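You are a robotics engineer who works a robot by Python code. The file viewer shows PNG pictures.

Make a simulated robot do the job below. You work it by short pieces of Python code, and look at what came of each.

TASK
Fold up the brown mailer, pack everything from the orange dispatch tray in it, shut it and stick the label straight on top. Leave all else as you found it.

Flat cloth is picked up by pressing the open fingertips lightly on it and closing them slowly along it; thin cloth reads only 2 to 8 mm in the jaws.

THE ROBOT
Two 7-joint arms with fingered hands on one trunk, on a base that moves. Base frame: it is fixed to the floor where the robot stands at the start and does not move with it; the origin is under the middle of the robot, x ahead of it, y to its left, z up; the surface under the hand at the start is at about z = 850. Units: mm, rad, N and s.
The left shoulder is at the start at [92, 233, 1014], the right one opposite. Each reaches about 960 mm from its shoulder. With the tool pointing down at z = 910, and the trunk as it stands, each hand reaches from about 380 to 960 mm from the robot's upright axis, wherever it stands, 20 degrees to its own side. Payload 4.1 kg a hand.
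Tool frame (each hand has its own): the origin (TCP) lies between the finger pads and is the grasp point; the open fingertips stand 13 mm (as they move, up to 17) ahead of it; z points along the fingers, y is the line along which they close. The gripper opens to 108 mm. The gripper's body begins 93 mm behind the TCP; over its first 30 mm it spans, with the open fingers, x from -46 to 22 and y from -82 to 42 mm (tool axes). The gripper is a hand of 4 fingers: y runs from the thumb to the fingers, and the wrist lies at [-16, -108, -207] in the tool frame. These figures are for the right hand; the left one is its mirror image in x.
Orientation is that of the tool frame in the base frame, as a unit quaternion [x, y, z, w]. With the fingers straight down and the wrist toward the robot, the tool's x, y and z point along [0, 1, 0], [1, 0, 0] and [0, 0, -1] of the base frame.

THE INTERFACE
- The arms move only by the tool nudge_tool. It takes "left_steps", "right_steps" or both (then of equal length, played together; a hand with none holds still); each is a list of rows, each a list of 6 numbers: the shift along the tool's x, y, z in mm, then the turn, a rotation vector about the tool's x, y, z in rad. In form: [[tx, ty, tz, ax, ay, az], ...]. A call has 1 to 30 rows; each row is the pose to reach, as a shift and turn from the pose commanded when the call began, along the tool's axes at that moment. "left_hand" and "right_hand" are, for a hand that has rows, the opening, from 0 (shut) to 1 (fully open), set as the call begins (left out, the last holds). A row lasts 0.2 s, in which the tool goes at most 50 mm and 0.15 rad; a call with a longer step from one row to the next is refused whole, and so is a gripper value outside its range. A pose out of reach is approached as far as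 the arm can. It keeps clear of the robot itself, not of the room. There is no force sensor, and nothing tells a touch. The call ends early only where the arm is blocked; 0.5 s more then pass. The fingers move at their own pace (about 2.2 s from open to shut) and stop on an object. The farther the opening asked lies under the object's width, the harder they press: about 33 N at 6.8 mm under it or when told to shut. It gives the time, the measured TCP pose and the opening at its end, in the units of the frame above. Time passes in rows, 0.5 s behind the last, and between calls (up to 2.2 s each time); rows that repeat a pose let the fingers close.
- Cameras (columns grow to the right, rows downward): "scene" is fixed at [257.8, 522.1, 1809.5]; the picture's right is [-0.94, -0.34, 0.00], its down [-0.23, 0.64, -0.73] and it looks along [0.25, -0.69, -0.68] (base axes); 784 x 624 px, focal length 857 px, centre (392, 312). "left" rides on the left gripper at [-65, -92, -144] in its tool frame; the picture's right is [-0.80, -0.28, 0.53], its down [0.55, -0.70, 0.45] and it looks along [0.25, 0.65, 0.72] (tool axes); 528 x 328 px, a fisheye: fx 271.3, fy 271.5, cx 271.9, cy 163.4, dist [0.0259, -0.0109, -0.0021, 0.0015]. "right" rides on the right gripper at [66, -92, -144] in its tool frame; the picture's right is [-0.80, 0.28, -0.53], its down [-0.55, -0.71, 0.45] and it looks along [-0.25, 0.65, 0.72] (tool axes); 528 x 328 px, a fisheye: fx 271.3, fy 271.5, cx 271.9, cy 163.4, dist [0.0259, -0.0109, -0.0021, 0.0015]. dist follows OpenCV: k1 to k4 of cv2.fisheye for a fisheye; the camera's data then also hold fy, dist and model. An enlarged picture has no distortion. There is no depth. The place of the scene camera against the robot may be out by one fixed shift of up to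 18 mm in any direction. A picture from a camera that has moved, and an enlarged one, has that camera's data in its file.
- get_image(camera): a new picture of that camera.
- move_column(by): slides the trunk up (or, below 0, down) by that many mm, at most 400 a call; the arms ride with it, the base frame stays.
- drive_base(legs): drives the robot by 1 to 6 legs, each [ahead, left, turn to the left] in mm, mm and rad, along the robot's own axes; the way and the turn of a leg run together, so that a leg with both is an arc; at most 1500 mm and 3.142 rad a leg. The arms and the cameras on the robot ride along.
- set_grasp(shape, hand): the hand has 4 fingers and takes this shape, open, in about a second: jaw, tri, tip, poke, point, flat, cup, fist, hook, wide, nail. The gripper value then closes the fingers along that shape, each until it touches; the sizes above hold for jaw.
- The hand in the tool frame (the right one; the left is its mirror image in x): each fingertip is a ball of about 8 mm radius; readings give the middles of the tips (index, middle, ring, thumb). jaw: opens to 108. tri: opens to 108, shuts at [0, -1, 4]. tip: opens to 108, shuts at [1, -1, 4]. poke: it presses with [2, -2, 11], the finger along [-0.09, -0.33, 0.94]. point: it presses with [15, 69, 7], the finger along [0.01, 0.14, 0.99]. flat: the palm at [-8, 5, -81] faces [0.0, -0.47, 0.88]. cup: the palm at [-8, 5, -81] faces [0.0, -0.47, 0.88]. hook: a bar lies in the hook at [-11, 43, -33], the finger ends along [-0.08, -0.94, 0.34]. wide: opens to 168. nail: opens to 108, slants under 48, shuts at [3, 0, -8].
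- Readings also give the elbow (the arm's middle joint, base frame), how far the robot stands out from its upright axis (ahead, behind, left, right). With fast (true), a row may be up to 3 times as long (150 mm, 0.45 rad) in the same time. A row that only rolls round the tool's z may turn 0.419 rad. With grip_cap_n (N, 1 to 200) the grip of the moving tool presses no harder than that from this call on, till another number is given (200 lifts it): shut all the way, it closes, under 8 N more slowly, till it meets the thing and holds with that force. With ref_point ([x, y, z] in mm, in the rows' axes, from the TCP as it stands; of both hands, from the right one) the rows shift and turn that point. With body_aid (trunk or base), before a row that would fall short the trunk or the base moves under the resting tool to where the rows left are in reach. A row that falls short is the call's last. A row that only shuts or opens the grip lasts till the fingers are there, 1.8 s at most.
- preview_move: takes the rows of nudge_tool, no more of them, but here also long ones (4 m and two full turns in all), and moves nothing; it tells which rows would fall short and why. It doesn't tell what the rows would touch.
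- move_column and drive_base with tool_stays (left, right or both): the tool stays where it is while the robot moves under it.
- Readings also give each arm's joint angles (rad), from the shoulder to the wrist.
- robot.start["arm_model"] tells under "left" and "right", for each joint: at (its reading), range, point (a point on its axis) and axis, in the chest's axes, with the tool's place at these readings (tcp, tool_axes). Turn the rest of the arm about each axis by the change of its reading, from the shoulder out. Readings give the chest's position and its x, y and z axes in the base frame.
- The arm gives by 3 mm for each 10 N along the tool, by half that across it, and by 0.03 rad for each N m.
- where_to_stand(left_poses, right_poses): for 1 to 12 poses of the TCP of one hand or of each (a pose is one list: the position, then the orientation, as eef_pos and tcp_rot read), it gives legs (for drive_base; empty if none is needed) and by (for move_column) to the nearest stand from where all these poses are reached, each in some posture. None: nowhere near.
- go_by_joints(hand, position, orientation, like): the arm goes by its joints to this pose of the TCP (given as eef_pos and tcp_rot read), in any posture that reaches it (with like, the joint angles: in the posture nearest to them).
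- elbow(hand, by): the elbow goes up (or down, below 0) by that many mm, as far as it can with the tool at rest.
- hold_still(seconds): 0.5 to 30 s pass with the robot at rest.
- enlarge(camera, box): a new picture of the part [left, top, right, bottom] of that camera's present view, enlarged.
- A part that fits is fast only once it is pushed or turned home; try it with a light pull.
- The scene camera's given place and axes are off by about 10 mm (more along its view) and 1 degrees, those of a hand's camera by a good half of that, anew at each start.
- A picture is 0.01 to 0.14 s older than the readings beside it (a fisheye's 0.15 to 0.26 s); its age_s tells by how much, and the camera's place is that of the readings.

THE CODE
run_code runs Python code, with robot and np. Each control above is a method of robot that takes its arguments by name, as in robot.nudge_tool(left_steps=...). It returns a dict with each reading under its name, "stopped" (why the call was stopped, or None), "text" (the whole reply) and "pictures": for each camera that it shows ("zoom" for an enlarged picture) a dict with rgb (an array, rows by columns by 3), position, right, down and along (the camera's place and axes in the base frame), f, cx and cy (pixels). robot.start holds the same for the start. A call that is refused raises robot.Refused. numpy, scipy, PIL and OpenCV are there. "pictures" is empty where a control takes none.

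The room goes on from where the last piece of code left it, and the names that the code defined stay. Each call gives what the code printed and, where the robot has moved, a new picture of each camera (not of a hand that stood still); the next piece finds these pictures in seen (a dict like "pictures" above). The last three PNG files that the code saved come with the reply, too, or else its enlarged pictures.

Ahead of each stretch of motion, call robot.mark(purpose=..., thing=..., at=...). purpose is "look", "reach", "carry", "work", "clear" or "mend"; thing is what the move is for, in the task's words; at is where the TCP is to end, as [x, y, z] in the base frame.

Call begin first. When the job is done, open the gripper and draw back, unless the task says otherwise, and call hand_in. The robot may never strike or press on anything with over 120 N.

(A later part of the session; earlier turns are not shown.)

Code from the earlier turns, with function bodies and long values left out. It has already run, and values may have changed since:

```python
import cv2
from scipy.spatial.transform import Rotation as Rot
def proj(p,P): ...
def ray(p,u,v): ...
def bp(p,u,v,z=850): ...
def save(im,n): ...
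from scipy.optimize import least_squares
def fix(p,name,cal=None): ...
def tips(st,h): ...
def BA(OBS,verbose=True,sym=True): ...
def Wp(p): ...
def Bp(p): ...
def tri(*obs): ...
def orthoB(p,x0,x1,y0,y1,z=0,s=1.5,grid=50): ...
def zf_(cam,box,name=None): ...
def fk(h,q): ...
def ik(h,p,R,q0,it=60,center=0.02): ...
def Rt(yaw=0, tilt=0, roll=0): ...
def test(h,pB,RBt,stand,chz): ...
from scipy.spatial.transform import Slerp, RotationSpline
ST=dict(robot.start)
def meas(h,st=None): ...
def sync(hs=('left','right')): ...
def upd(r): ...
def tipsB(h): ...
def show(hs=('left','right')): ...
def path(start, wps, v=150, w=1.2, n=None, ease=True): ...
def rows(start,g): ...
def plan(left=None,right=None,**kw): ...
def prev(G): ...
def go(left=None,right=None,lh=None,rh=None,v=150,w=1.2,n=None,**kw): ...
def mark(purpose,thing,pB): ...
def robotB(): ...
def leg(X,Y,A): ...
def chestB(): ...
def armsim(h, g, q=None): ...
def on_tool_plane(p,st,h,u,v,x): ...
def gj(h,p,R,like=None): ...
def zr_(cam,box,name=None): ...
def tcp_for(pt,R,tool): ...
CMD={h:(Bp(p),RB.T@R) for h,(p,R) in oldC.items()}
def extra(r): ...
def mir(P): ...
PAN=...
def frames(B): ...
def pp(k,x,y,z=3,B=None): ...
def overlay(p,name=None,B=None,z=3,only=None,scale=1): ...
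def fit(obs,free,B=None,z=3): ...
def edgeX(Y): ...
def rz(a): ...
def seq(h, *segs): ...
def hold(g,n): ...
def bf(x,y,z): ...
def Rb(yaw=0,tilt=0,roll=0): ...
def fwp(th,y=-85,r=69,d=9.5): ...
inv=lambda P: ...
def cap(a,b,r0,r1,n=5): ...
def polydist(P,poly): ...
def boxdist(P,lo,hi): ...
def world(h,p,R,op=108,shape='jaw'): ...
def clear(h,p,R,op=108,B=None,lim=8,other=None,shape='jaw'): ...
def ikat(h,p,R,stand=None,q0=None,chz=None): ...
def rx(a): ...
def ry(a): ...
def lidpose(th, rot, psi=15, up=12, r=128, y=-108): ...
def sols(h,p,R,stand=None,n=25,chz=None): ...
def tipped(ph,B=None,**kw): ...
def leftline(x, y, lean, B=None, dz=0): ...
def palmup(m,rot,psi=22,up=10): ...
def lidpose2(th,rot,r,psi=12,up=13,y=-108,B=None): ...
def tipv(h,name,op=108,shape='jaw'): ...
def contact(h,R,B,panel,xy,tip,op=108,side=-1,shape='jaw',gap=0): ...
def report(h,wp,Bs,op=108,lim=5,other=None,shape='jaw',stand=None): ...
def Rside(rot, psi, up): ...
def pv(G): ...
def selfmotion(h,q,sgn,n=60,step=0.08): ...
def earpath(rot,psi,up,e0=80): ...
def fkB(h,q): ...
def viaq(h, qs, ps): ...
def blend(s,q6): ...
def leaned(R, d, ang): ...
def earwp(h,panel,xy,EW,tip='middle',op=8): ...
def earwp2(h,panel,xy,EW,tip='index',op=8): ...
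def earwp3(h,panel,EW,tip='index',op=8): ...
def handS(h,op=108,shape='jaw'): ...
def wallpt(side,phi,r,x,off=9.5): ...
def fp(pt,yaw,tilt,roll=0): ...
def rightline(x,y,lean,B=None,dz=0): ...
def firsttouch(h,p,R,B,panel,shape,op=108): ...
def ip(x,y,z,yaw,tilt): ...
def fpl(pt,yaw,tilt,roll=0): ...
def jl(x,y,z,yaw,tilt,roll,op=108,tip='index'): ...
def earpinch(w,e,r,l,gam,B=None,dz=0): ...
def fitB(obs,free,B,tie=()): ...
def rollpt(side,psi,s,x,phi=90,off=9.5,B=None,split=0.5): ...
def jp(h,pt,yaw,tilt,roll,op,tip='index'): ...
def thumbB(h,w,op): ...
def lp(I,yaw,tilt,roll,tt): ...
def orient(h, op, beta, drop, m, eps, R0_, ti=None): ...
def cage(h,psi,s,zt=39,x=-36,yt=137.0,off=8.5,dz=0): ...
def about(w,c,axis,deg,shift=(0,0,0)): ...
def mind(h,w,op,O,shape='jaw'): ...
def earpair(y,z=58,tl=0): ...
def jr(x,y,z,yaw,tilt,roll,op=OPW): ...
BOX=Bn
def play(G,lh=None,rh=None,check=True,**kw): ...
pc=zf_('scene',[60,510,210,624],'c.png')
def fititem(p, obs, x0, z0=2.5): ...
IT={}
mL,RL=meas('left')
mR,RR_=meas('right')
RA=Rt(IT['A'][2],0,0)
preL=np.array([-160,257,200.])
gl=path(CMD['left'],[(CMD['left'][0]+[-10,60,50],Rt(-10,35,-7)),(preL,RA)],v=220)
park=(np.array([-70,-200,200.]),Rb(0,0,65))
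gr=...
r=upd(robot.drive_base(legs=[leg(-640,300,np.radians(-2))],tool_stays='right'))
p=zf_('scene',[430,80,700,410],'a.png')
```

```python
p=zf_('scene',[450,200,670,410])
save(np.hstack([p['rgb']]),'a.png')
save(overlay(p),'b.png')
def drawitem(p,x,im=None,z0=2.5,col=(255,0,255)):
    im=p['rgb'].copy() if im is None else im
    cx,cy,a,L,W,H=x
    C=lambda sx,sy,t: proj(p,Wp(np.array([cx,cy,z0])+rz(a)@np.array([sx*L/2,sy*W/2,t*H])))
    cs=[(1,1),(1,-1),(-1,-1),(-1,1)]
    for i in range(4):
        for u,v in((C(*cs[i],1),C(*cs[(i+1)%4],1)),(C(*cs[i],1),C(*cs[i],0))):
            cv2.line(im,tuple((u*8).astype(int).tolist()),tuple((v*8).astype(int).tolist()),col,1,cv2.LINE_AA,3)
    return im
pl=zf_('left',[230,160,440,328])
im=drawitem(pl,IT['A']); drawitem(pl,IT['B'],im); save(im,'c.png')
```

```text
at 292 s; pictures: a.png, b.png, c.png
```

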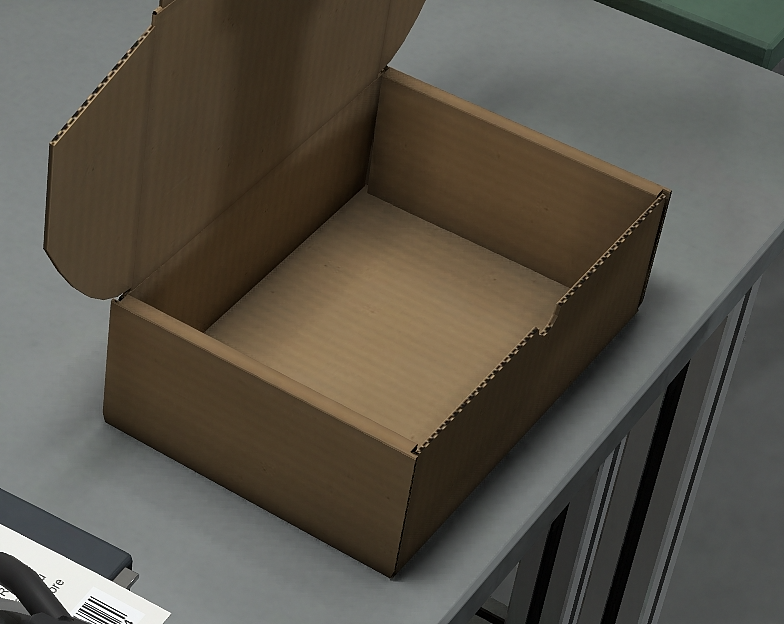

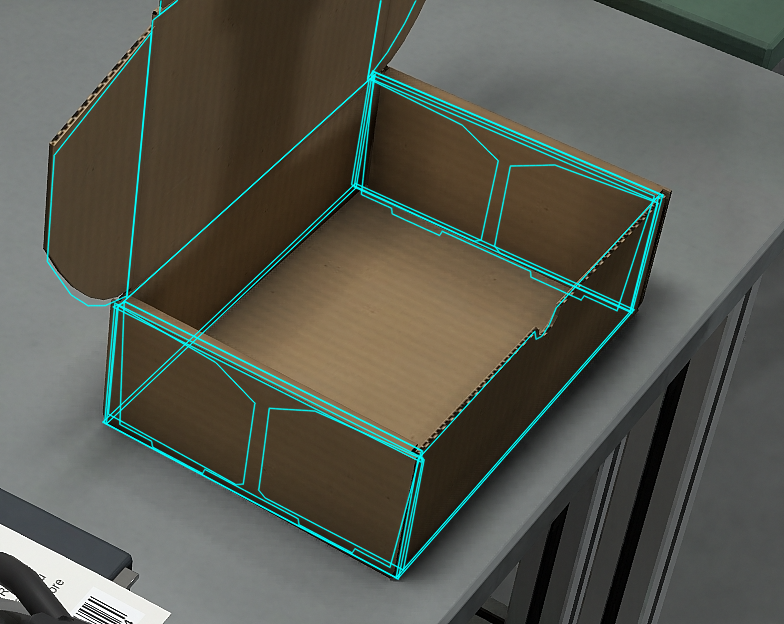

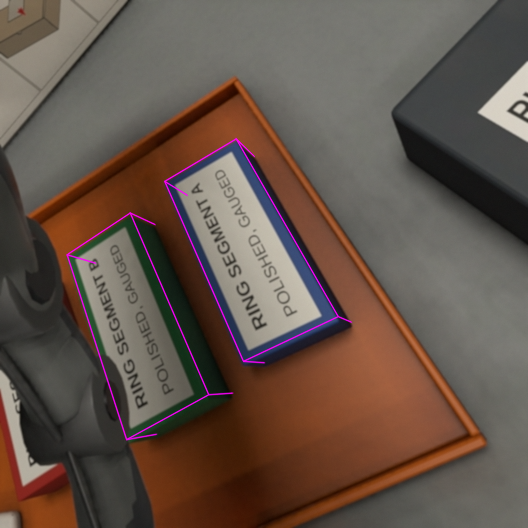

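```python
xb=fititem(p,[(1,1,1,(112,300)),(1,1,0,(104,421)),(-1,1,0,(393,578)),(-1,1,1,(414,457)),(1,-1,1,(388,67)),(-1,-1,1,(671,190)),(-1,-1,0,(640,310))],[-98,85,-2,177,258,86],z0=0)
pr=zf_('right',[50,100,290,328]); save(drawitem(pr,xb,z0=0),'a.png')
print('front wall top',[Bp(bp(p,*uv,850+83)).round(1) for uv in[(420,450),(480,390),(600,262),(662,194)]])
print('floor back right',Bp(bp(p,367,190,853)).round(1),Bp(bp(p,207,331,853)).round(1),Bp(bp(p,568,288,853)).round(1))
```

```text
[-98.3  80.3  -3.2 174.6 259.5  83.9] 2.0
front wall top [array([-177.6,  207.8,   83. ]), array([-181.5,  153.6,   83. ]), array([-187. ,   30.5,   83. ]), array([-189.4,  -40.2,   83. ])]
floor back right [-22.9 -43.9   3. ] [-12.2 115.9   3. ] [-154.  -34.    3.]
at 292 s; pictures: a.png
```

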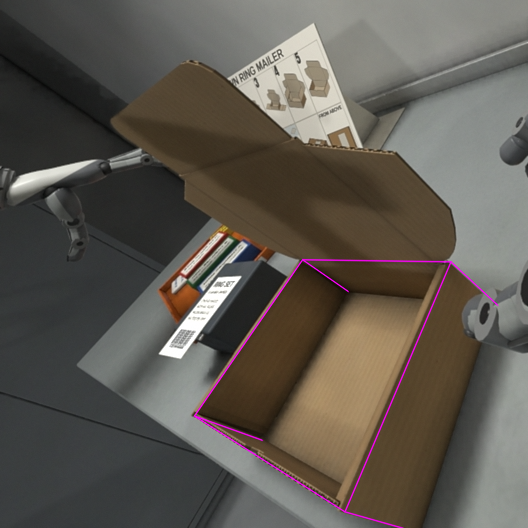

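```python
BOX.update(x=-98.3,y=80.8,a=-3.2); ex=rz(BOX['a'])@np.array([1.,0,0]); ey=rz(BOX['a'])@np.array([0,1.,0])
def gpose(k,z=29):
    cx,cy,a=IT[k][:3]; R=Rt(a,0,0); return tcp_for([cx,cy,z],R,[9,0,0]),R
w=gpose('A')
mark('reach','ring segment A',w[0])
go(left=[(w[0]+[0,0,70],w[1]),w],lh=126/168,v=170)
show(['left'])
pl=zf_('left',[120,60,420,328]); save(drawitem(pl,IT['A']),'c.png')
```

```text
left t 294.5 tcp [ 23.37 549.55  29.  ] dev [0.93 1.31 0.  ] rotdev [0.16 0.   0.02] open 127.1 
   q [ 1.52  1.24 -2.02  1.99  0.6  -0.57  1.47] elbow [-282.  809.  412.] 
   tips [[88.0, 521.1, 30.6], [94.5, 538.9, 31.1], [99.6, 557.2, 34.6], [-42.9, 577.0, 33.3]] 
   tool tips [[-9.3, 70.0, -1.7], [9.6, 71.3, -2.1], [28.6, 71.1, -5.6], [7.9, -71.3, -4.2]]
at 295 s; pictures: scene, left, c.png
```

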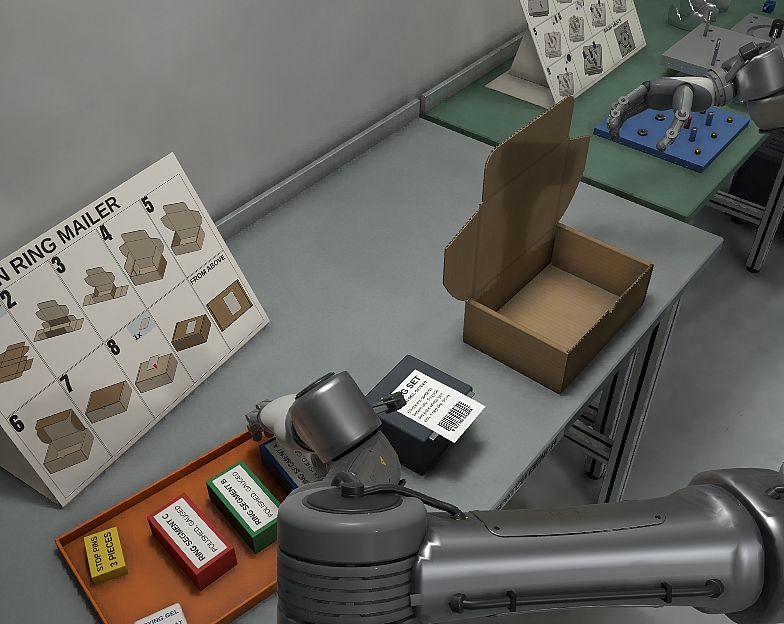

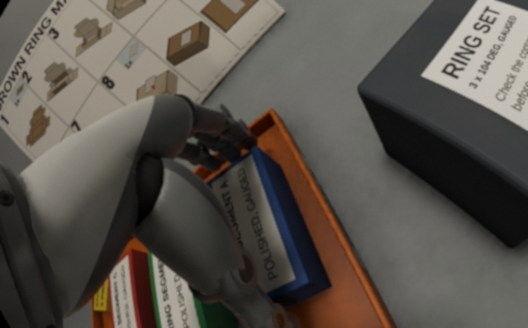

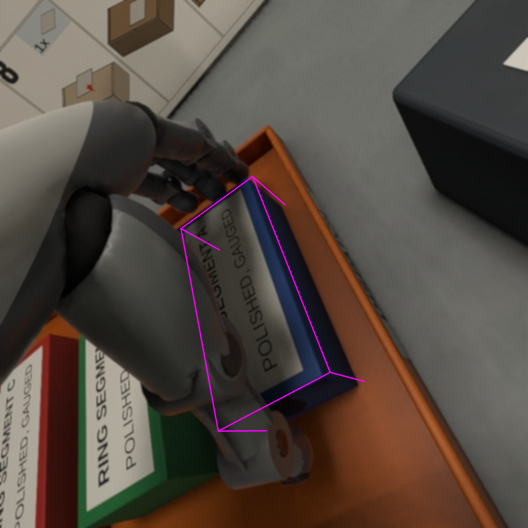

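```python
w=gpose('A',28)
mark('reach','ring segment A',w[0])
play({'left':path(CMD['left'],[w],n=4)},lh=96/168,grip_cap_n=30)
show(['left'])
mark('carry','ring segment A',w[0]+[-15,-15,110])
go(left=[(w[0]+[0,0,40],w[1]),(w[0]+[-15,-15,110],w[1])],v=150)
show(['left'])
pl=zf_('left',[120,60,420,328],'c.png')
```

```text
left t 296.2 tcp [ 24.99 548.07  31.5 ] dev [ 2.55 -0.17  3.5 ] rotdev [-0.24 -0.25  0.17] open 102.3 
   q [ 1.53  1.24 -2.03  1.99  0.59 -0.56  1.49] elbow [-282.  809.  415.] 
   tips [[82.2, 522.6, 27.8], [82.6, 541.6, 26.2], [87.4, 558.6, 30.9], [-34.3, 573.0, 30.1]] 
   tool tips [[-8.7, 62.0, 4.1], [9.7, 57.1, 5.6], [27.4, 57.1, 0.8], [7.6, -63.9, 1.0]]
left t 297.5 tcp [  8.13 534.05 138.8 ] dev [0.68 0.81 0.8 ] rotdev [-0.08 -0.24  0.17] open 102.4 
   q [ 1.83  1.32 -2.09  2.15  0.9  -0.65  1.33] elbow [-310.  805.  488.] 
   tips [[64.7, 508.4, 134.4], [65.7, 527.6, 133.5], [70.6, 544.6, 138.3], [-51.2, 559.0, 137.5]] 
   tool tips [[-9.0, 61.4, 4.7], [9.7, 57.1, 5.6], [27.4, 57.1, 0.8], [7.6, -63.9, 1.0]]
at 298 s; pictures: scene, left, c.png
```

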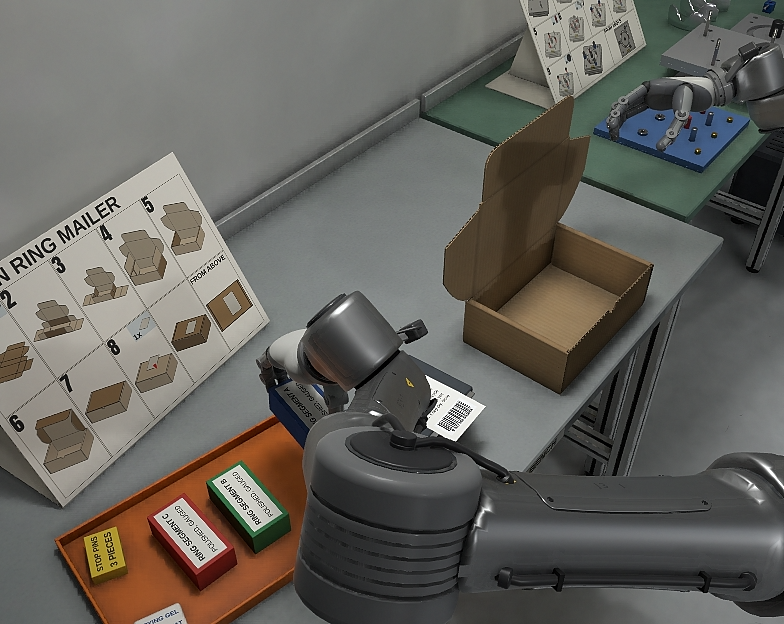

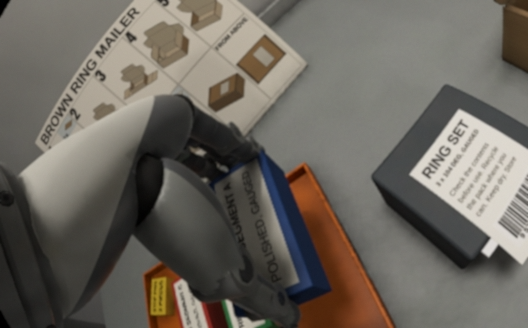

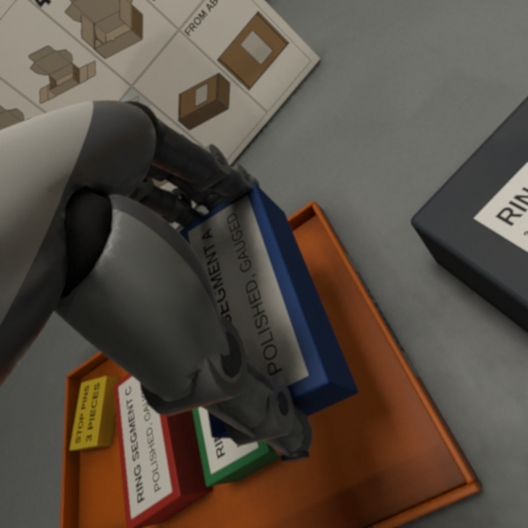

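```python
def inhand(p,obs,dims,x0=(9,-3,10.8,0,0,0),h='left'):
    P0,R0_=meas(h)
    def res(x):
        Q=Rot.from_rotvec(np.radians(x[3:])).as_matrix(); r=[]
        for sx,sy,top,uv in obs:
            v=np.array([sy*dims[1]/2,sx*dims[0]/2,(0.5-top)*dims[2]]); r+=list(proj(p,Wp(P0+R0_@(x[:3]+Q@v)))-uv)
        return np.r_[r,(x-np.array(x0))*0.5]
    s=least_squares(res,np.array(x0,float)); print('in hand',s.x.round(1),np.abs(s.fun).max().round(1)); return s.x
xa=inhand(pl,[(1,-1,1,(258,184)),(-1,-1,1,(338,383)),(-1,-1,0,(357,394)),(1,1,1,(181,229))],(107.6,53.6,36.4))
def carry_to(y,off,z=31.5,x=-5.5):
    R=Rb(0,0,0); pe=tcp_for(bf(x,y,0),R,[off[0],off[1],0]); pe[2]=z
    up=pe.copy(); up[2]=128
    a=bf(x+2,235,140); b=bf(x+3,y+45,138)
    g=seq('left',([(a+[25,110,0],Rt(-10,0,0)),(a,R),(b,R),(up,R)],dict(v=220)),([(pe,R)],dict(v=110)))
    return g
g=carry_to(-60,(9,-3.4))
print(len(g),pv({'left':g}))
for w in g: print(inv(w[0]).round(),clear('left',*w,106,lim=12))
o=armsim('left',g); print(o[-1][0].round(2),o[-1][3][3].round())
```

```text
in hand [11.3 -3.5 11.4 -0.9  7.4  1.1] 3.7
19 (True, 'every row is in reach')
[ 71. 446. 138.] []
[ 46. 412. 139.] []
[ 25. 374. 140.] []
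[ 12. 334. 140.] []
[  3. 291. 140.] []
[ -3. 247. 140.] []
[ -4. 204. 140.] []
[ -5. 160. 140.] []
[ -4. 116. 140.] []
[ -4.  72. 139.] []
[ -3.  28. 139.] []
[ -2. -15. 138.] []
[ -2. -55. 131.] []
[ -2. -69. 128.] []
[ -2. -69. 118.] []
[ -2. -69.  93.] []
[ -2. -69.  67.] []
[ -2. -69.  42.] []
[ -2. -69.  32.] []
[ 1.68 -0.03 -1.69  1.5   0.97 -1.37  2.03] [-195.  361.  342.]
at 298 s; pictures: scene
```

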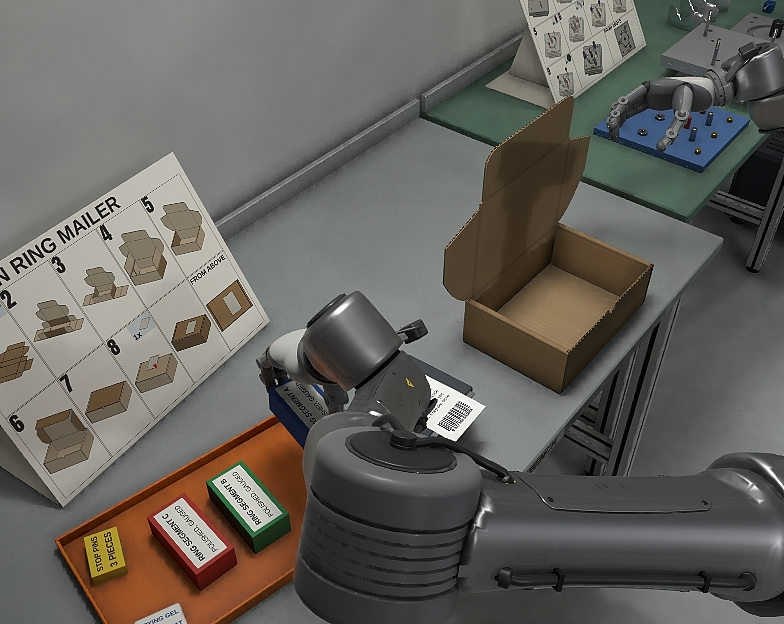

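```python
mark('carry','ring segment A',g[-1][0])
play({'left':g})
show(['left'])
p=zf_('scene',[450,160,690,410]); save(overlay(p,only=['base','oL','oR']),'a.png')
pl=zf_('left',[120,30,440,328],'c.png')
```

```text
left t 301.8 tcp [-103.13   11.35   34.7 ] dev [ 1.12 -0.67  3.2 ] rotdev [-0.21 -0.27 -0.34] open 102.3 
   q [ 1.84 -0.02 -1.82  1.55  1.08 -1.22  2.14] elbow [-207.  348.  394.] 
   tips [[-43.4, -1.0, 31.4], [-45.5, 17.5, 29.3], [-44.4, 35.2, 34.1], [-166.4, 22.9, 33.4]] 
   tool tips [[-8.6, 60.4, 3.6], [9.7, 57.1, 5.6], [27.4, 57.1, 0.8], [7.6, -63.9, 1.0]]
at 302 s; pictures: scene, left, a.png, c.png
```

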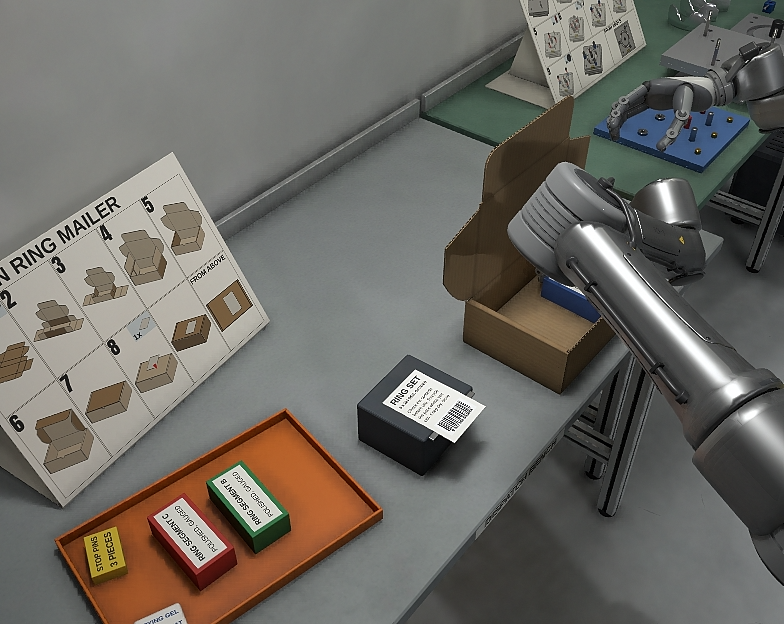

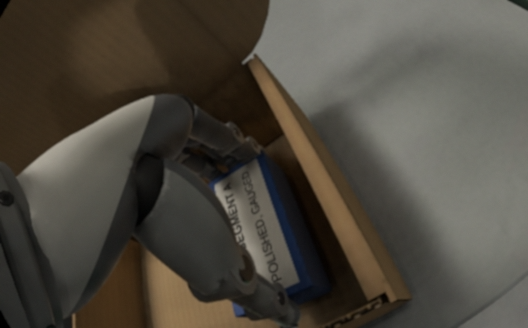

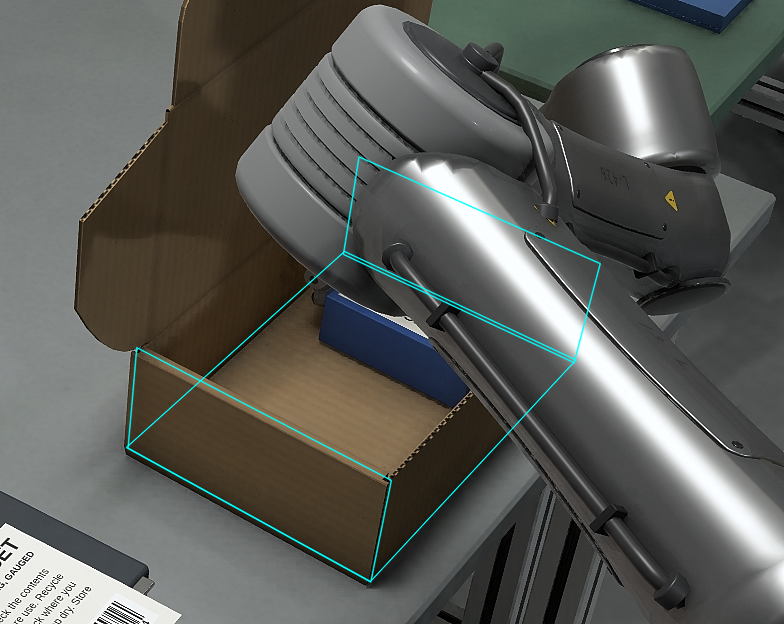

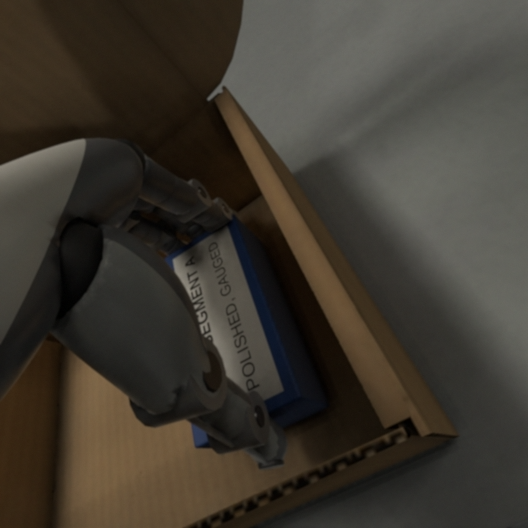

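```python
def release(op=120,full=168,dx=-1.5,zup=112,n=4):
    p0,R=CMD['left']; p1=p0+dx*ex+[0,0,2]
    mark('clear','packed item',p1+[0,0,zup-p1[2]])
    play({'left':path(CMD['left'],[(p1,R)],n=n)},lh=op/full,check=False)
    return p1,R
p1,R=release()
show(['left'])
def to_tray(w,zup=112):
    p1,R=CMD['left']; up=np.r_[p1[:2],zup]; q=inv(p1)
    wps=[(bf(-16,max(q[1]+50,20),135),R),(bf(-14,235,135),R),(np.array([w[0][0]-40,w[0][1]-100,118]),w[1]),(w[0]+[0,0,55],w[1])]
    return seq('left',([(up,R)],dict(v=160,ease=False)),(wps,dict(v=220,ease=False)),([w],dict(v=100)))
w=gpose('B',29); g=to_tray(w)
print(len(g),pv({'left':g}))
for w_ in g: print(inv(w_[0]).round(),clear('left',*w_,120,lim=6))
```

```text
left t 304.1 tcp [-103.98   11.71   35.2 ] dev [ 1.77 -0.4   1.7 ] rotdev [-0.23 -0.11  0.17] open 121.9 
   q [ 1.79 -0.02 -1.76  1.55  1.05 -1.29  2.11] elbow [-200.  354.  376.] 
   tips [[-37.2, 0.7, 35.7], [-35.7, 18.0, 34.4], [-34.1, 35.8, 38.3], [-170.7, 24.1, 37.4]] 
   tool tips [[-7.5, 67.3, -0.3], [9.9, 67.8, 0.9], [27.7, 68.5, -3.1], [8.8, -67.3, -2.4]]
21 (True, 'every row is in reach')
[ -4. -69.  60.] []
[ -4. -69.  86.] []
[ -4. -69. 112.] []
[-11. -27. 126.] []
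[-16.  15. 135.] []
[-18.  58. 135.] []
[-18. 102. 135.] []
[-18. 146. 135.] []
[-16. 190. 135.] []
[-14. 233. 135.] []
[ -7. 274. 134.] []
[  7. 315. 132.] []
[ 26. 355. 129.] []
[ 46. 396. 125.] []
[ 65. 436. 120.] []
[ 79. 475. 113.] []
[ 93. 515. 100.] []
[105. 554.  84.] []
[105. 554.  66.] []
[105. 554.  47.] []
[105. 554.  29.] []
at 304 s; pictures: scene, left
```

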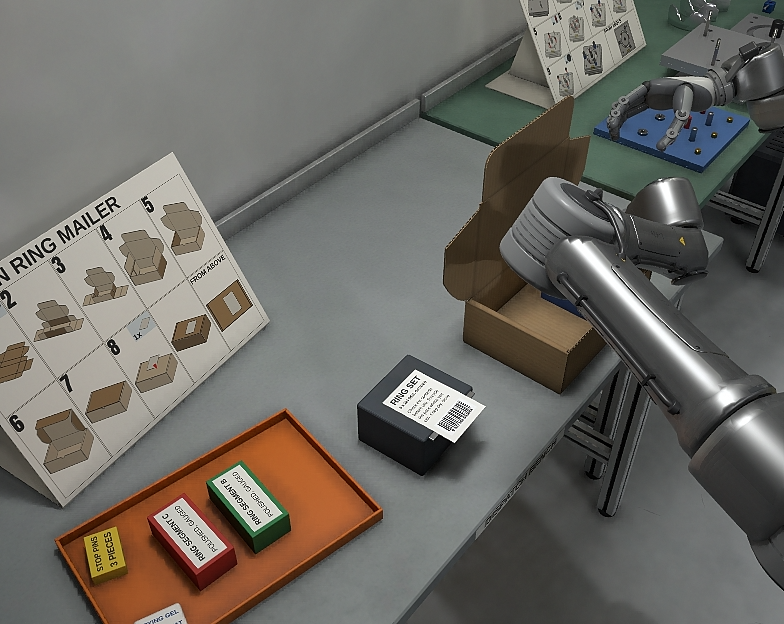

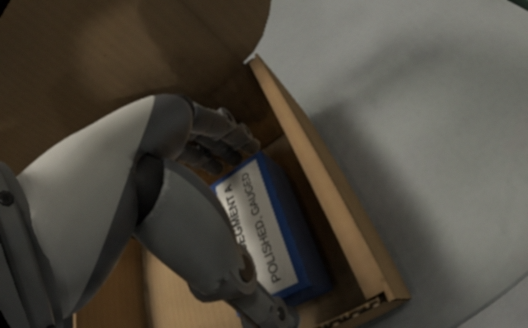

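```python
mark('reach','ring segment B',w[0])
play({'left':g})
show(['left'])
p=zf_('scene',[450,160,690,410]); save(overlay(p,only=['base','oL','oR']),'a.png')
pl=zf_('left',[120,60,420,328]); save(drawitem(pl,IT['B']),'c.png')
```

```text
left t 308.7 tcp [ 38.35 627.14  30.3 ] dev [ 0.65 -0.92  1.3 ] rotdev [-0.17  0.32 -0.08] open 121.9 
   q [ 1.46  1.35 -1.96  1.92  0.75 -0.5   1.26] elbow [-315.  838.  406.] 
   tips [[102.1, 604.4, 30.3], [106.6, 621.2, 29.0], [111.4, 638.4, 33.0], [-25.1, 651.2, 33.0]] 
   tool tips [[-7.5, 67.3, -0.3], [9.9, 67.8, 0.9], [27.7, 68.5, -3.1], [8.8, -67.3, -2.4]]
at 309 s; pictures: scene, left, a.png, c.png
```

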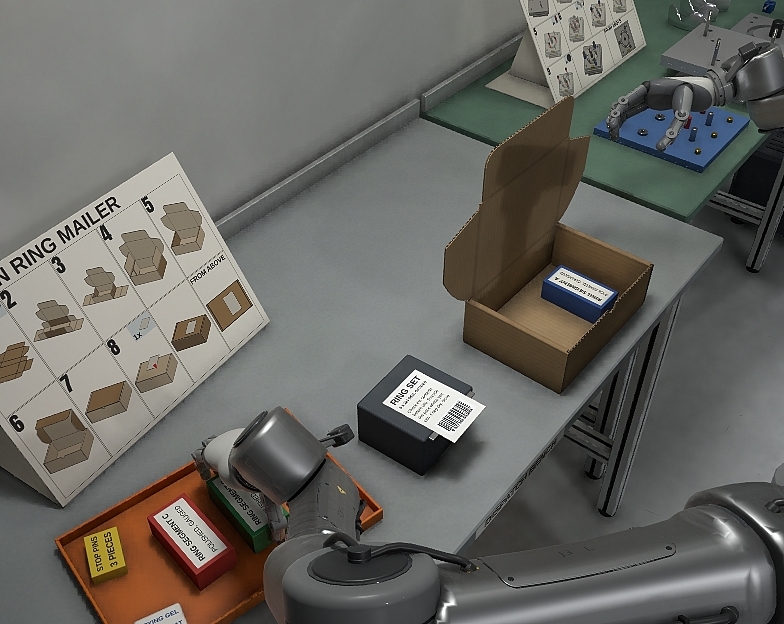

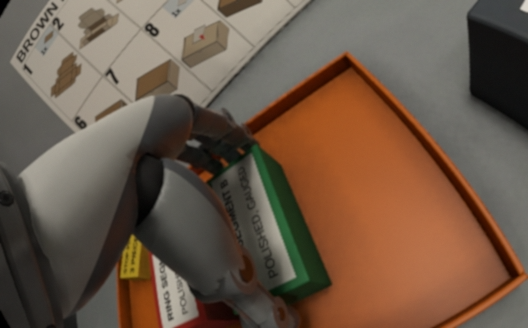

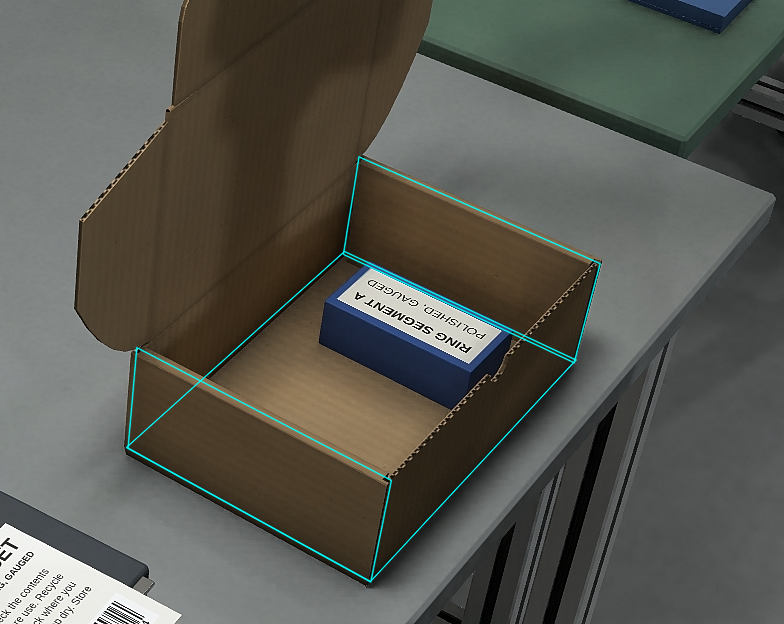

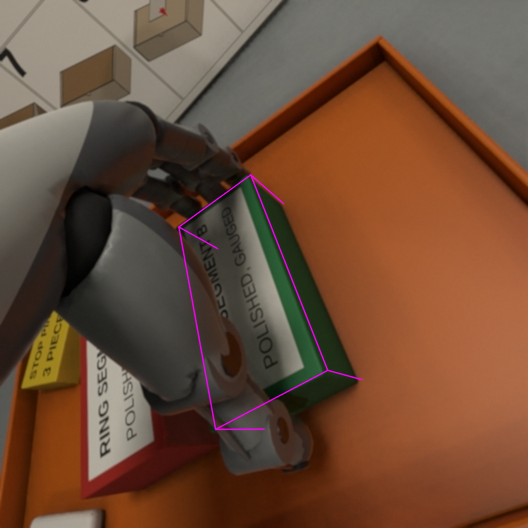

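```python
def infit(p,obs,dims,x0,z0=3):
    def res(x):
        r=[]
        for sx,sy,top,uv in obs:
            P=np.array([x[0],x[1],z0])+rz(x[2])@np.array([sx*dims[0]/2,sy*dims[1]/2,top*dims[2]]); r+=list(proj(p,Wp(P))-uv)
        return np.array(r)
    s=least_squares(res,x0); print('box frame',inv([s.x[0],s.x[1],0]).round(1),round(s.x[2]-BOX['a'],1),np.abs(s.fun).max().round(1)); return s.x
infit(p,[(1,1,1,(325,301)),(1,1,0,(319,342)),(-1,1,1,(472,372)),(-1,-1,1,(512,333)),(1,-1,1,(365,264))],(107.6,53.6,36.4),[-105,20,-3])
def grab(k,z=28,op=96,full=168,cap=30,n=4):
    w=gpose(k,z)
    play({'left':path(CMD['left'],[w],n=n)},lh=op/full,grip_cap_n=cap,check=False)
    zc=meas('left')[0][2]; show(['left'])
    mark('carry','ring segment '+k,w[0]+[-15,-15,110])
    go(left=[(w[0]+[0,0,40],w[1]),(w[0]+[-15,-15,110],w[1])],v=170)
    show(['left']); return zc
zc=grab('B')
pl=zf_('left',[120,60,420,328],'c.png')
```

```text
box frame [ -4.5 -58.8   0. ] -0.1 2.8
left t 310.4 tcp [ 39.48 628.54  29.9 ] dev [1.78 0.48 1.9 ] rotdev [-0.4  -0.1   0.02] open 102.1 
   q [ 1.46  1.35 -1.95  1.92  0.75 -0.49  1.27] elbow [-314.  839.  404.] 
   tips [[98.5, 605.6, 26.1], [98.4, 624.7, 25.6], [101.7, 642.4, 29.6], [-19.8, 651.1, 28.6]] 
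   tool tips [[-8.9, 62.7, 4.1], [9.7, 58.2, 4.4], [27.7, 57.4, 0.3], [8.5, -62.9, 1.0]]
left t 311.7 tcp [ 23.27 614.1  138.9 ] dev [0.57 1.05 0.9 ] rotdev [-0.17  0.16  0.02] open 102.9 
   q [ 1.76  1.44 -2.02  2.06  1.06 -0.62  1.1 ] elbow [-346.  838.  469.] 
   tips [[82.3, 591.1, 134.7], [82.1, 610.3, 134.4], [85.5, 628.0, 138.4], [-36.0, 636.7, 138.0]] 
   tool tips [[-8.9, 62.7, 4.1], [9.7, 58.2, 4.4], [27.7, 57.4, 0.3], [8.5, -62.9, 1.0]]
at 312 s; pictures: scene, left, c.png
```

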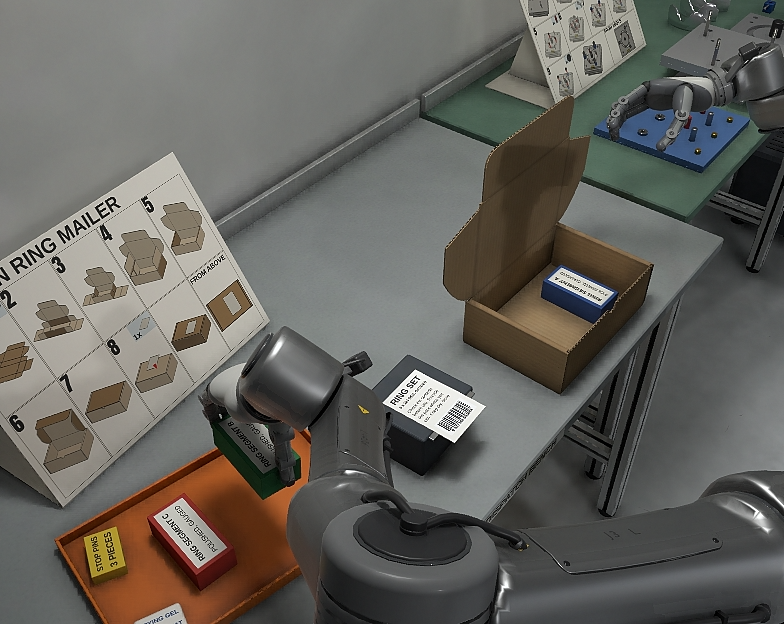

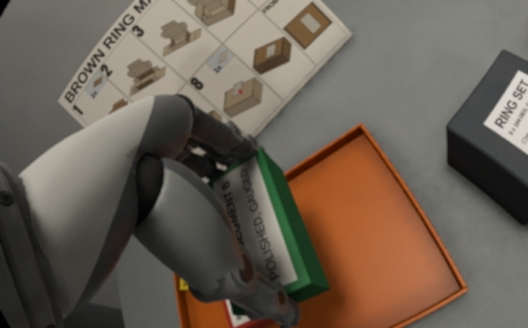

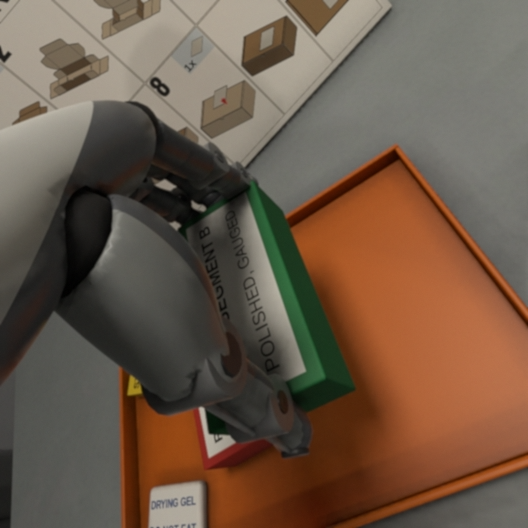

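```python
def carry_to(y,off,z=31.0,x=-5.5,R=None):
    R=Rb(0,0,0) if R is None else R; pe=tcp_for(bf(x,y,0),R,[off[0],off[1],0]); pe[2]=z
    up=pe.copy(); up[2]=122
    a=bf(x-2,235,140); b=bf(x+2,y+45,136); s=CMD['left']
    Rm=Slerp([0,1],Rot.from_matrix([s[1],R]))(0.55).as_matrix()
    g=seq('left',([(a+[28,115,0],Rm),(a,R),(b,R),(up,R)],dict(v=220)),([(pe,R)],dict(v=110)))
    return g
g=carry_to(1.5,(9,-2.4))
print([c for w_ in g for c in clear('left',*w_,106,lim=8)])
mark('carry','ring segment B',g[-1][0])
play({'left':g})
show(['left'])
p=zf_('scene',[450,160,690,410],'a.png')
pl=zf_('left',[120,30,440,328],'c.png')
```

```text
[]
left t 316.0 tcp [-99.79  73.63  32.6 ] dev [2.02 0.15 1.6 ] rotdev [-0.09  0.07 -0.25] open 102.2 
   q [ 1.77  0.14 -1.81  1.75  0.98 -1.28  2.18] elbow [-179.  407.  388.] 
   tips [[-39.9, 61.3, 28.7], [-40.3, 80.1, 28.1], [-39.3, 96.6, 32.6], [-160.9, 84.1, 31.5]] 
   tool tips [[-8.7, 60.5, 3.8], [10.0, 59.0, 4.4], [26.6, 59.0, -0.1], [6.8, -61.6, 1.2]]
at 316 s; pictures: scene, left, a.png, c.png
```

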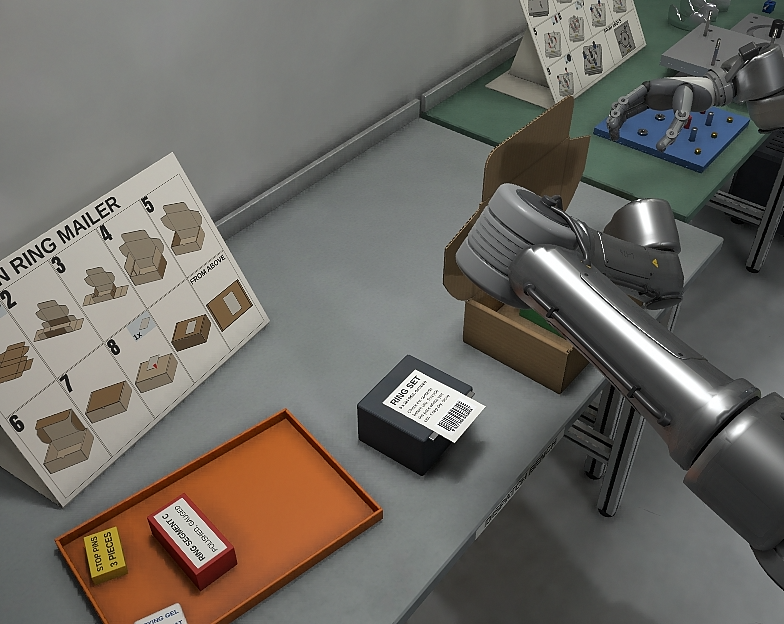

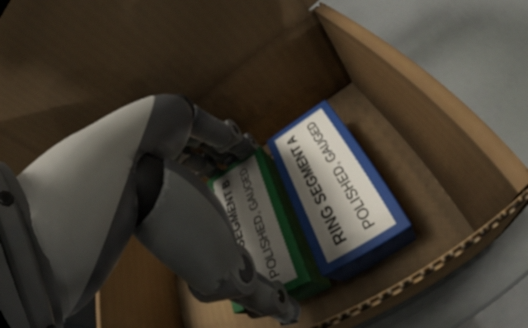

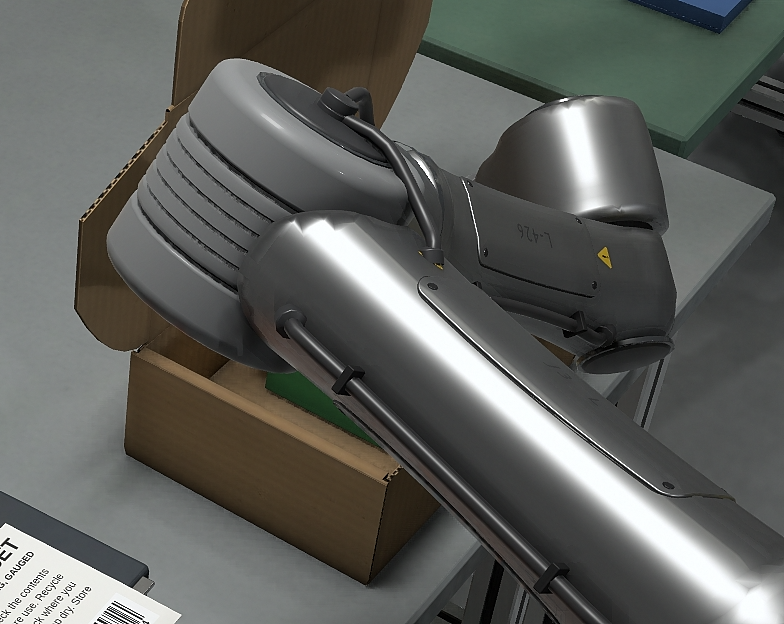

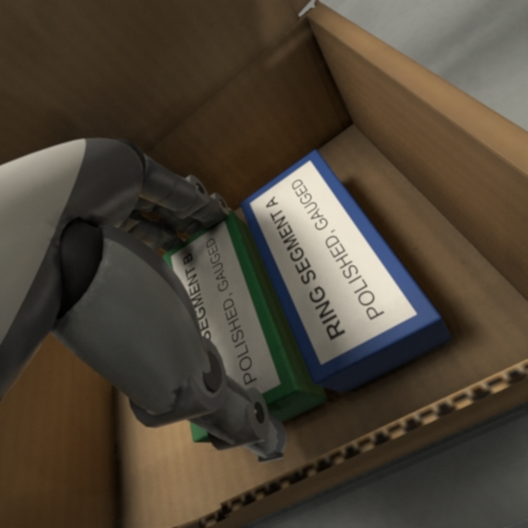

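```python
release()
print(ST['left_opening'])
assert ST['left_opening']>117
w=gpose('C',29); g=to_tray(w)
print([c for w_ in g for c in clear('left',*w_,120,lim=5)])
mark('reach','ring segment C',w[0])
play({'left':g})
show(['left'])
p=zf_('scene',[450,160,690,410]); save(overlay(p,only=['base','oL','oR']),'a.png')
pl=zf_('left',[120,60,420,328]); save(drawitem(pl,IT['C']),'c.png')
```

```text
119.5
[]
left t 323.1 tcp [ 59.91 707.11  29.4 ] dev [2.17 1.49 0.4 ] rotdev [-0.1   0.24 -0.02] open 119.5 
   q [ 1.5   1.38 -2.04  1.77  0.94 -0.37  1.08] elbow [-326.  846.  413.] 
   tips [[124.5, 686.3, 28.7], [127.3, 704.3, 28.6], [132.3, 722.3, 32.2], [-4.7, 727.7, 30.4]] 
   tool tips [[-8.9, 67.3, 0.5], [9.3, 66.8, 0.5], [27.9, 68.5, -3.1], [8.6, -67.3, -0.8]]
at 323 s; pictures: scene, left, a.png, c.png
```

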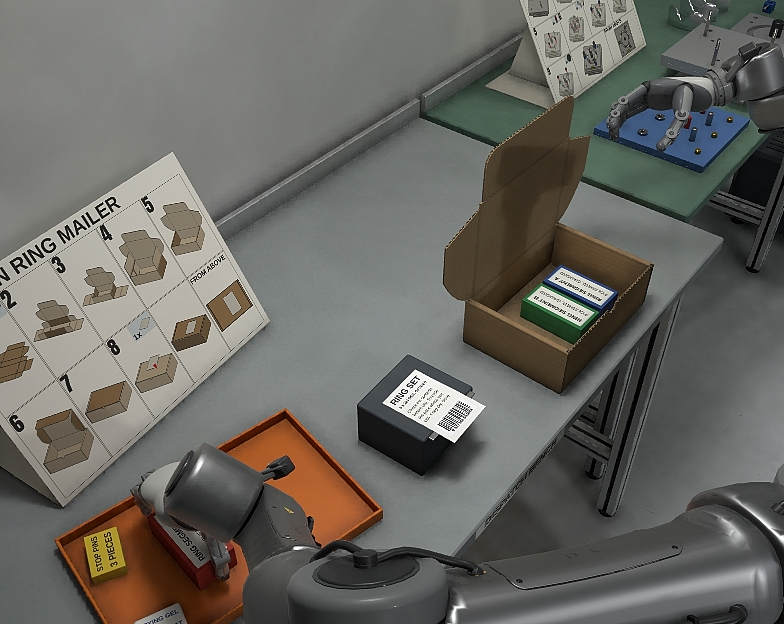

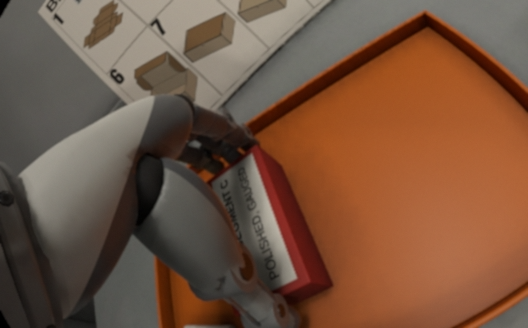

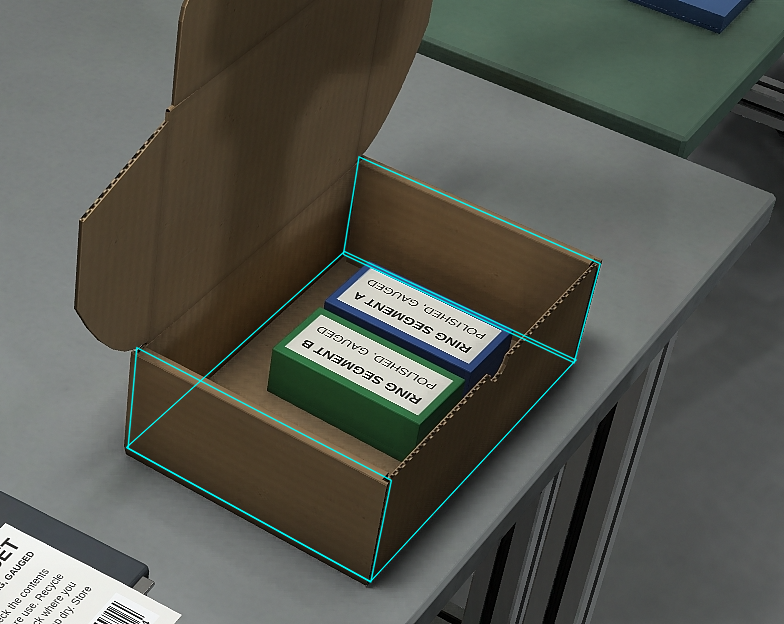

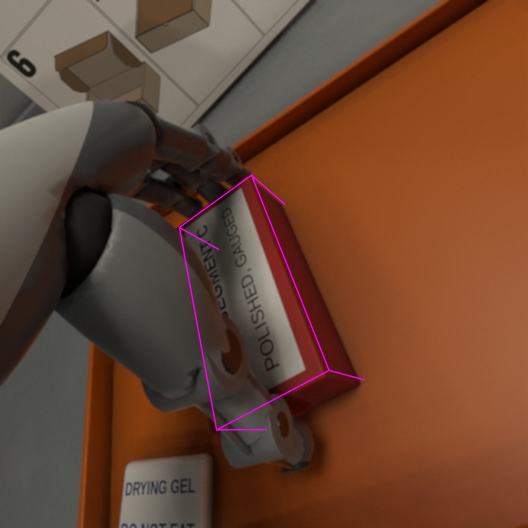

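```python
infit(p,[(1,1,1,(273,349)),(1,1,0,(267,391)),(-1,1,1,(421,425)),(-1,-1,1,(465,381)),(1,-1,1,(316,308))],(107.6,53.6,36.4),[-105,80,-3])
pbag0=zf_('left',[130,250,290,328])
zc=grab('C')
pbag1=zf_('left',[130,220,310,328],'b.png')
save(pbag0['rgb'],'a.png')
```

```text
box frame [-4.6  2.1  0. ] -0.2 2.2
left t 325.0 tcp [ 59.23 706.27  31.1 ] dev [1.5  0.64 3.1 ] rotdev [-0.02  0.32 -0.02] open 102.5 
   q [ 1.51  1.38 -2.04  1.77  0.95 -0.37  1.07] elbow [-326.  844.  416.] 
   tips [[117.0, 686.7, 27.4], [119.2, 704.1, 27.0], [121.8, 723.5, 31.1], [0.2, 725.2, 29.4]] 
   tool tips [[-8.9, 60.4, 3.4], [8.6, 59.4, 3.8], [28.2, 58.5, -0.4], [8.0, -61.5, 2.0]]
left t 326.3 tcp [ 43.9  691.69 137.9 ] dev [ 1.17  1.06 -0.1 ] rotdev [-0.09  0.08  0.07] open 102.6 
   q [ 1.8   1.48 -2.11  1.92  1.23 -0.52  0.89] elbow [-360.  846.  478.] 
   tips [[101.8, 672.2, 134.5], [103.8, 691.5, 133.3], [107.2, 708.4, 137.6], [-15.2, 710.5, 135.9]] 
   tool tips [[-8.9, 60.4, 3.4], [10.5, 59.0, 4.5], [27.7, 59.3, 0.2], [8.0, -61.5, 2.0]]
at 326 s; pictures: scene, left, b.png, a.png
```

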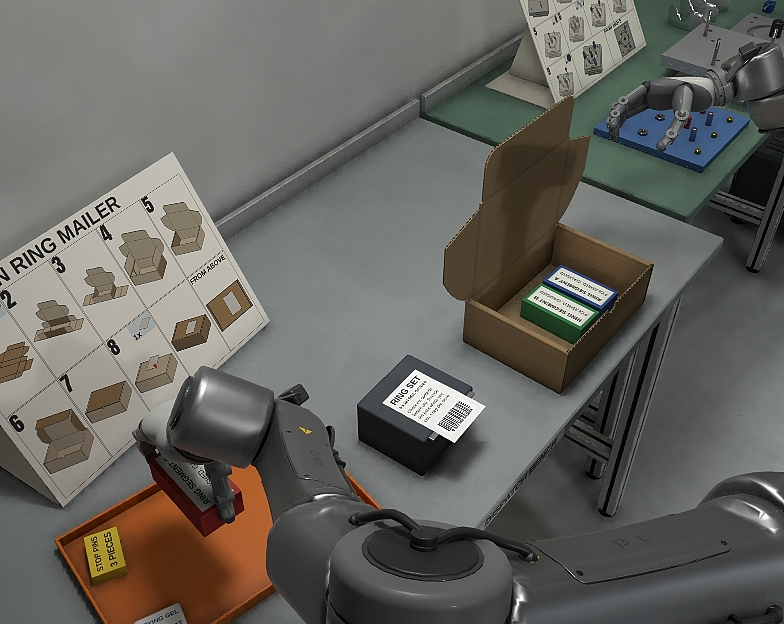

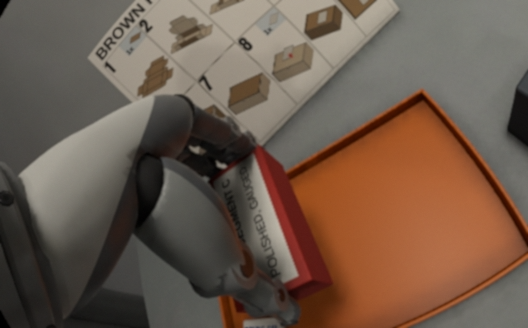

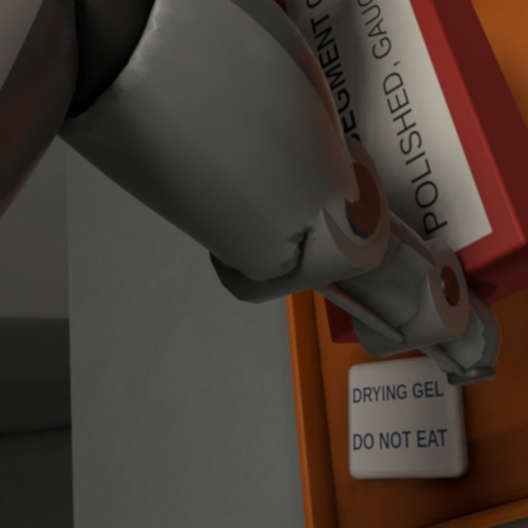

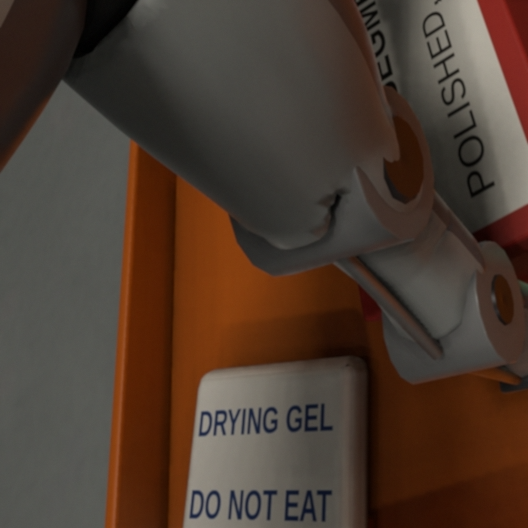

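```python
print('L',Bp(tri((pbag0,332,431),(pbag1,443,398),(pc,621,566))),Bp(tri((pbag0,332,431),(pc,621,566))),Bp(tri((pbag1,443,398),(pc,621,566))))
for z in (9,):
    print('bag1',[Bp(bp(pbag1,*uv,850+z)).round(1).tolist() for uv in[(348,364),(460,352),(466,477),(349,479)]])
    print('bag0',[Bp(bp(pbag0,*uv,850+z)).round(1).tolist() for uv in[(200,373),(364,354),(365,526),(183,526)]])
    print('scene',[Bp(bp(pc,*uv,850+z)).round(1).tolist() for uv in[(387,613),(624,511),(664,622)]])
print('rim left inner foot',[Bp(bp(pbag1,*uv,852.5)).round(1).tolist() for uv in[(315,300),(338,520)]],[Bp(bp(pbag0,*uv,852.5)).round(1).tolist() for uv in[(176,180),(168,526)]])
print('rim left outer top',[Bp(bp(pbag1,*uv,867)).round(1).tolist() for uv in[(286,300),(305,526)]],[Bp(bp(pbag0,*uv,867)).round(1).tolist() for uv in[(131,145),(106,526)]])
print('rim near',[Bp(bp(pbag1,*uv,852.5)).round(1).tolist() for uv in[(430,522),(526,502)]])
g=carry_to(62.5,(8,-1.2))
print([c for w_ in g for c in clear('left',*w_,106,lim=8)])
mark('carry','ring segment C',g[-1][0])
play({'left':g})
show(['left'])
pl=zf_('left',[120,30,440,328],'c.png')
```

```text
L [  5.23 788.63  15.25] [  5.49 788.41  14.84] [  4.78 788.75  16.01]
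bag1 [[41.3, 830.2, 9.0], [16.1, 777.2, 9.0], [-19.6, 796.5, 9.0], [4.5, 847.4, 9.0]]
bag0 [[41.2, 831.5, 9.0], [16.7, 778.2, 9.0], [-12.4, 791.2, 9.0], [12.2, 845.2, 9.0]]
scene [[41.3, 825.0, 9.0], [17.7, 777.3, 9.0], [-8.9, 790.3, 9.0]]
rim left inner foot [[78.4, 841.1, 2.5], [-3.6, 863.3, 2.5]] [[105.5, 835.3, 2.5], [16.8, 857.9, 2.5]]
rim left outer top [[81.1, 846.6, 17.0], [-0.9, 868.2, 17.0]] [[118.6, 837.6, 17.0], [21.6, 862.7, 17.0]]
rim near [[-23.3, 822.1, 2.5], [-36.0, 781.1, 2.5]]
[]
left t 330.7 tcp [-99.11 136.02  33.6 ] dev [0.44 0.57 2.6 ] rotdev [-0.09  0.07 -0.25] open 102.6 
   q [ 1.77  0.28 -1.87  1.93  0.91 -1.27  2.24] elbow [-168.  462.  402.] 
   tips [[-39.4, 123.5, 30.1], [-40.0, 141.7, 29.3], [-38.7, 159.1, 32.0], [-159.6, 146.6, 30.8]] 
   tool tips [[-8.9, 60.4, 3.4], [9.2, 58.7, 4.2], [26.7, 58.9, 1.5], [6.9, -61.0, 2.9]]
at 331 s; pictures: scene, left, c.png
```

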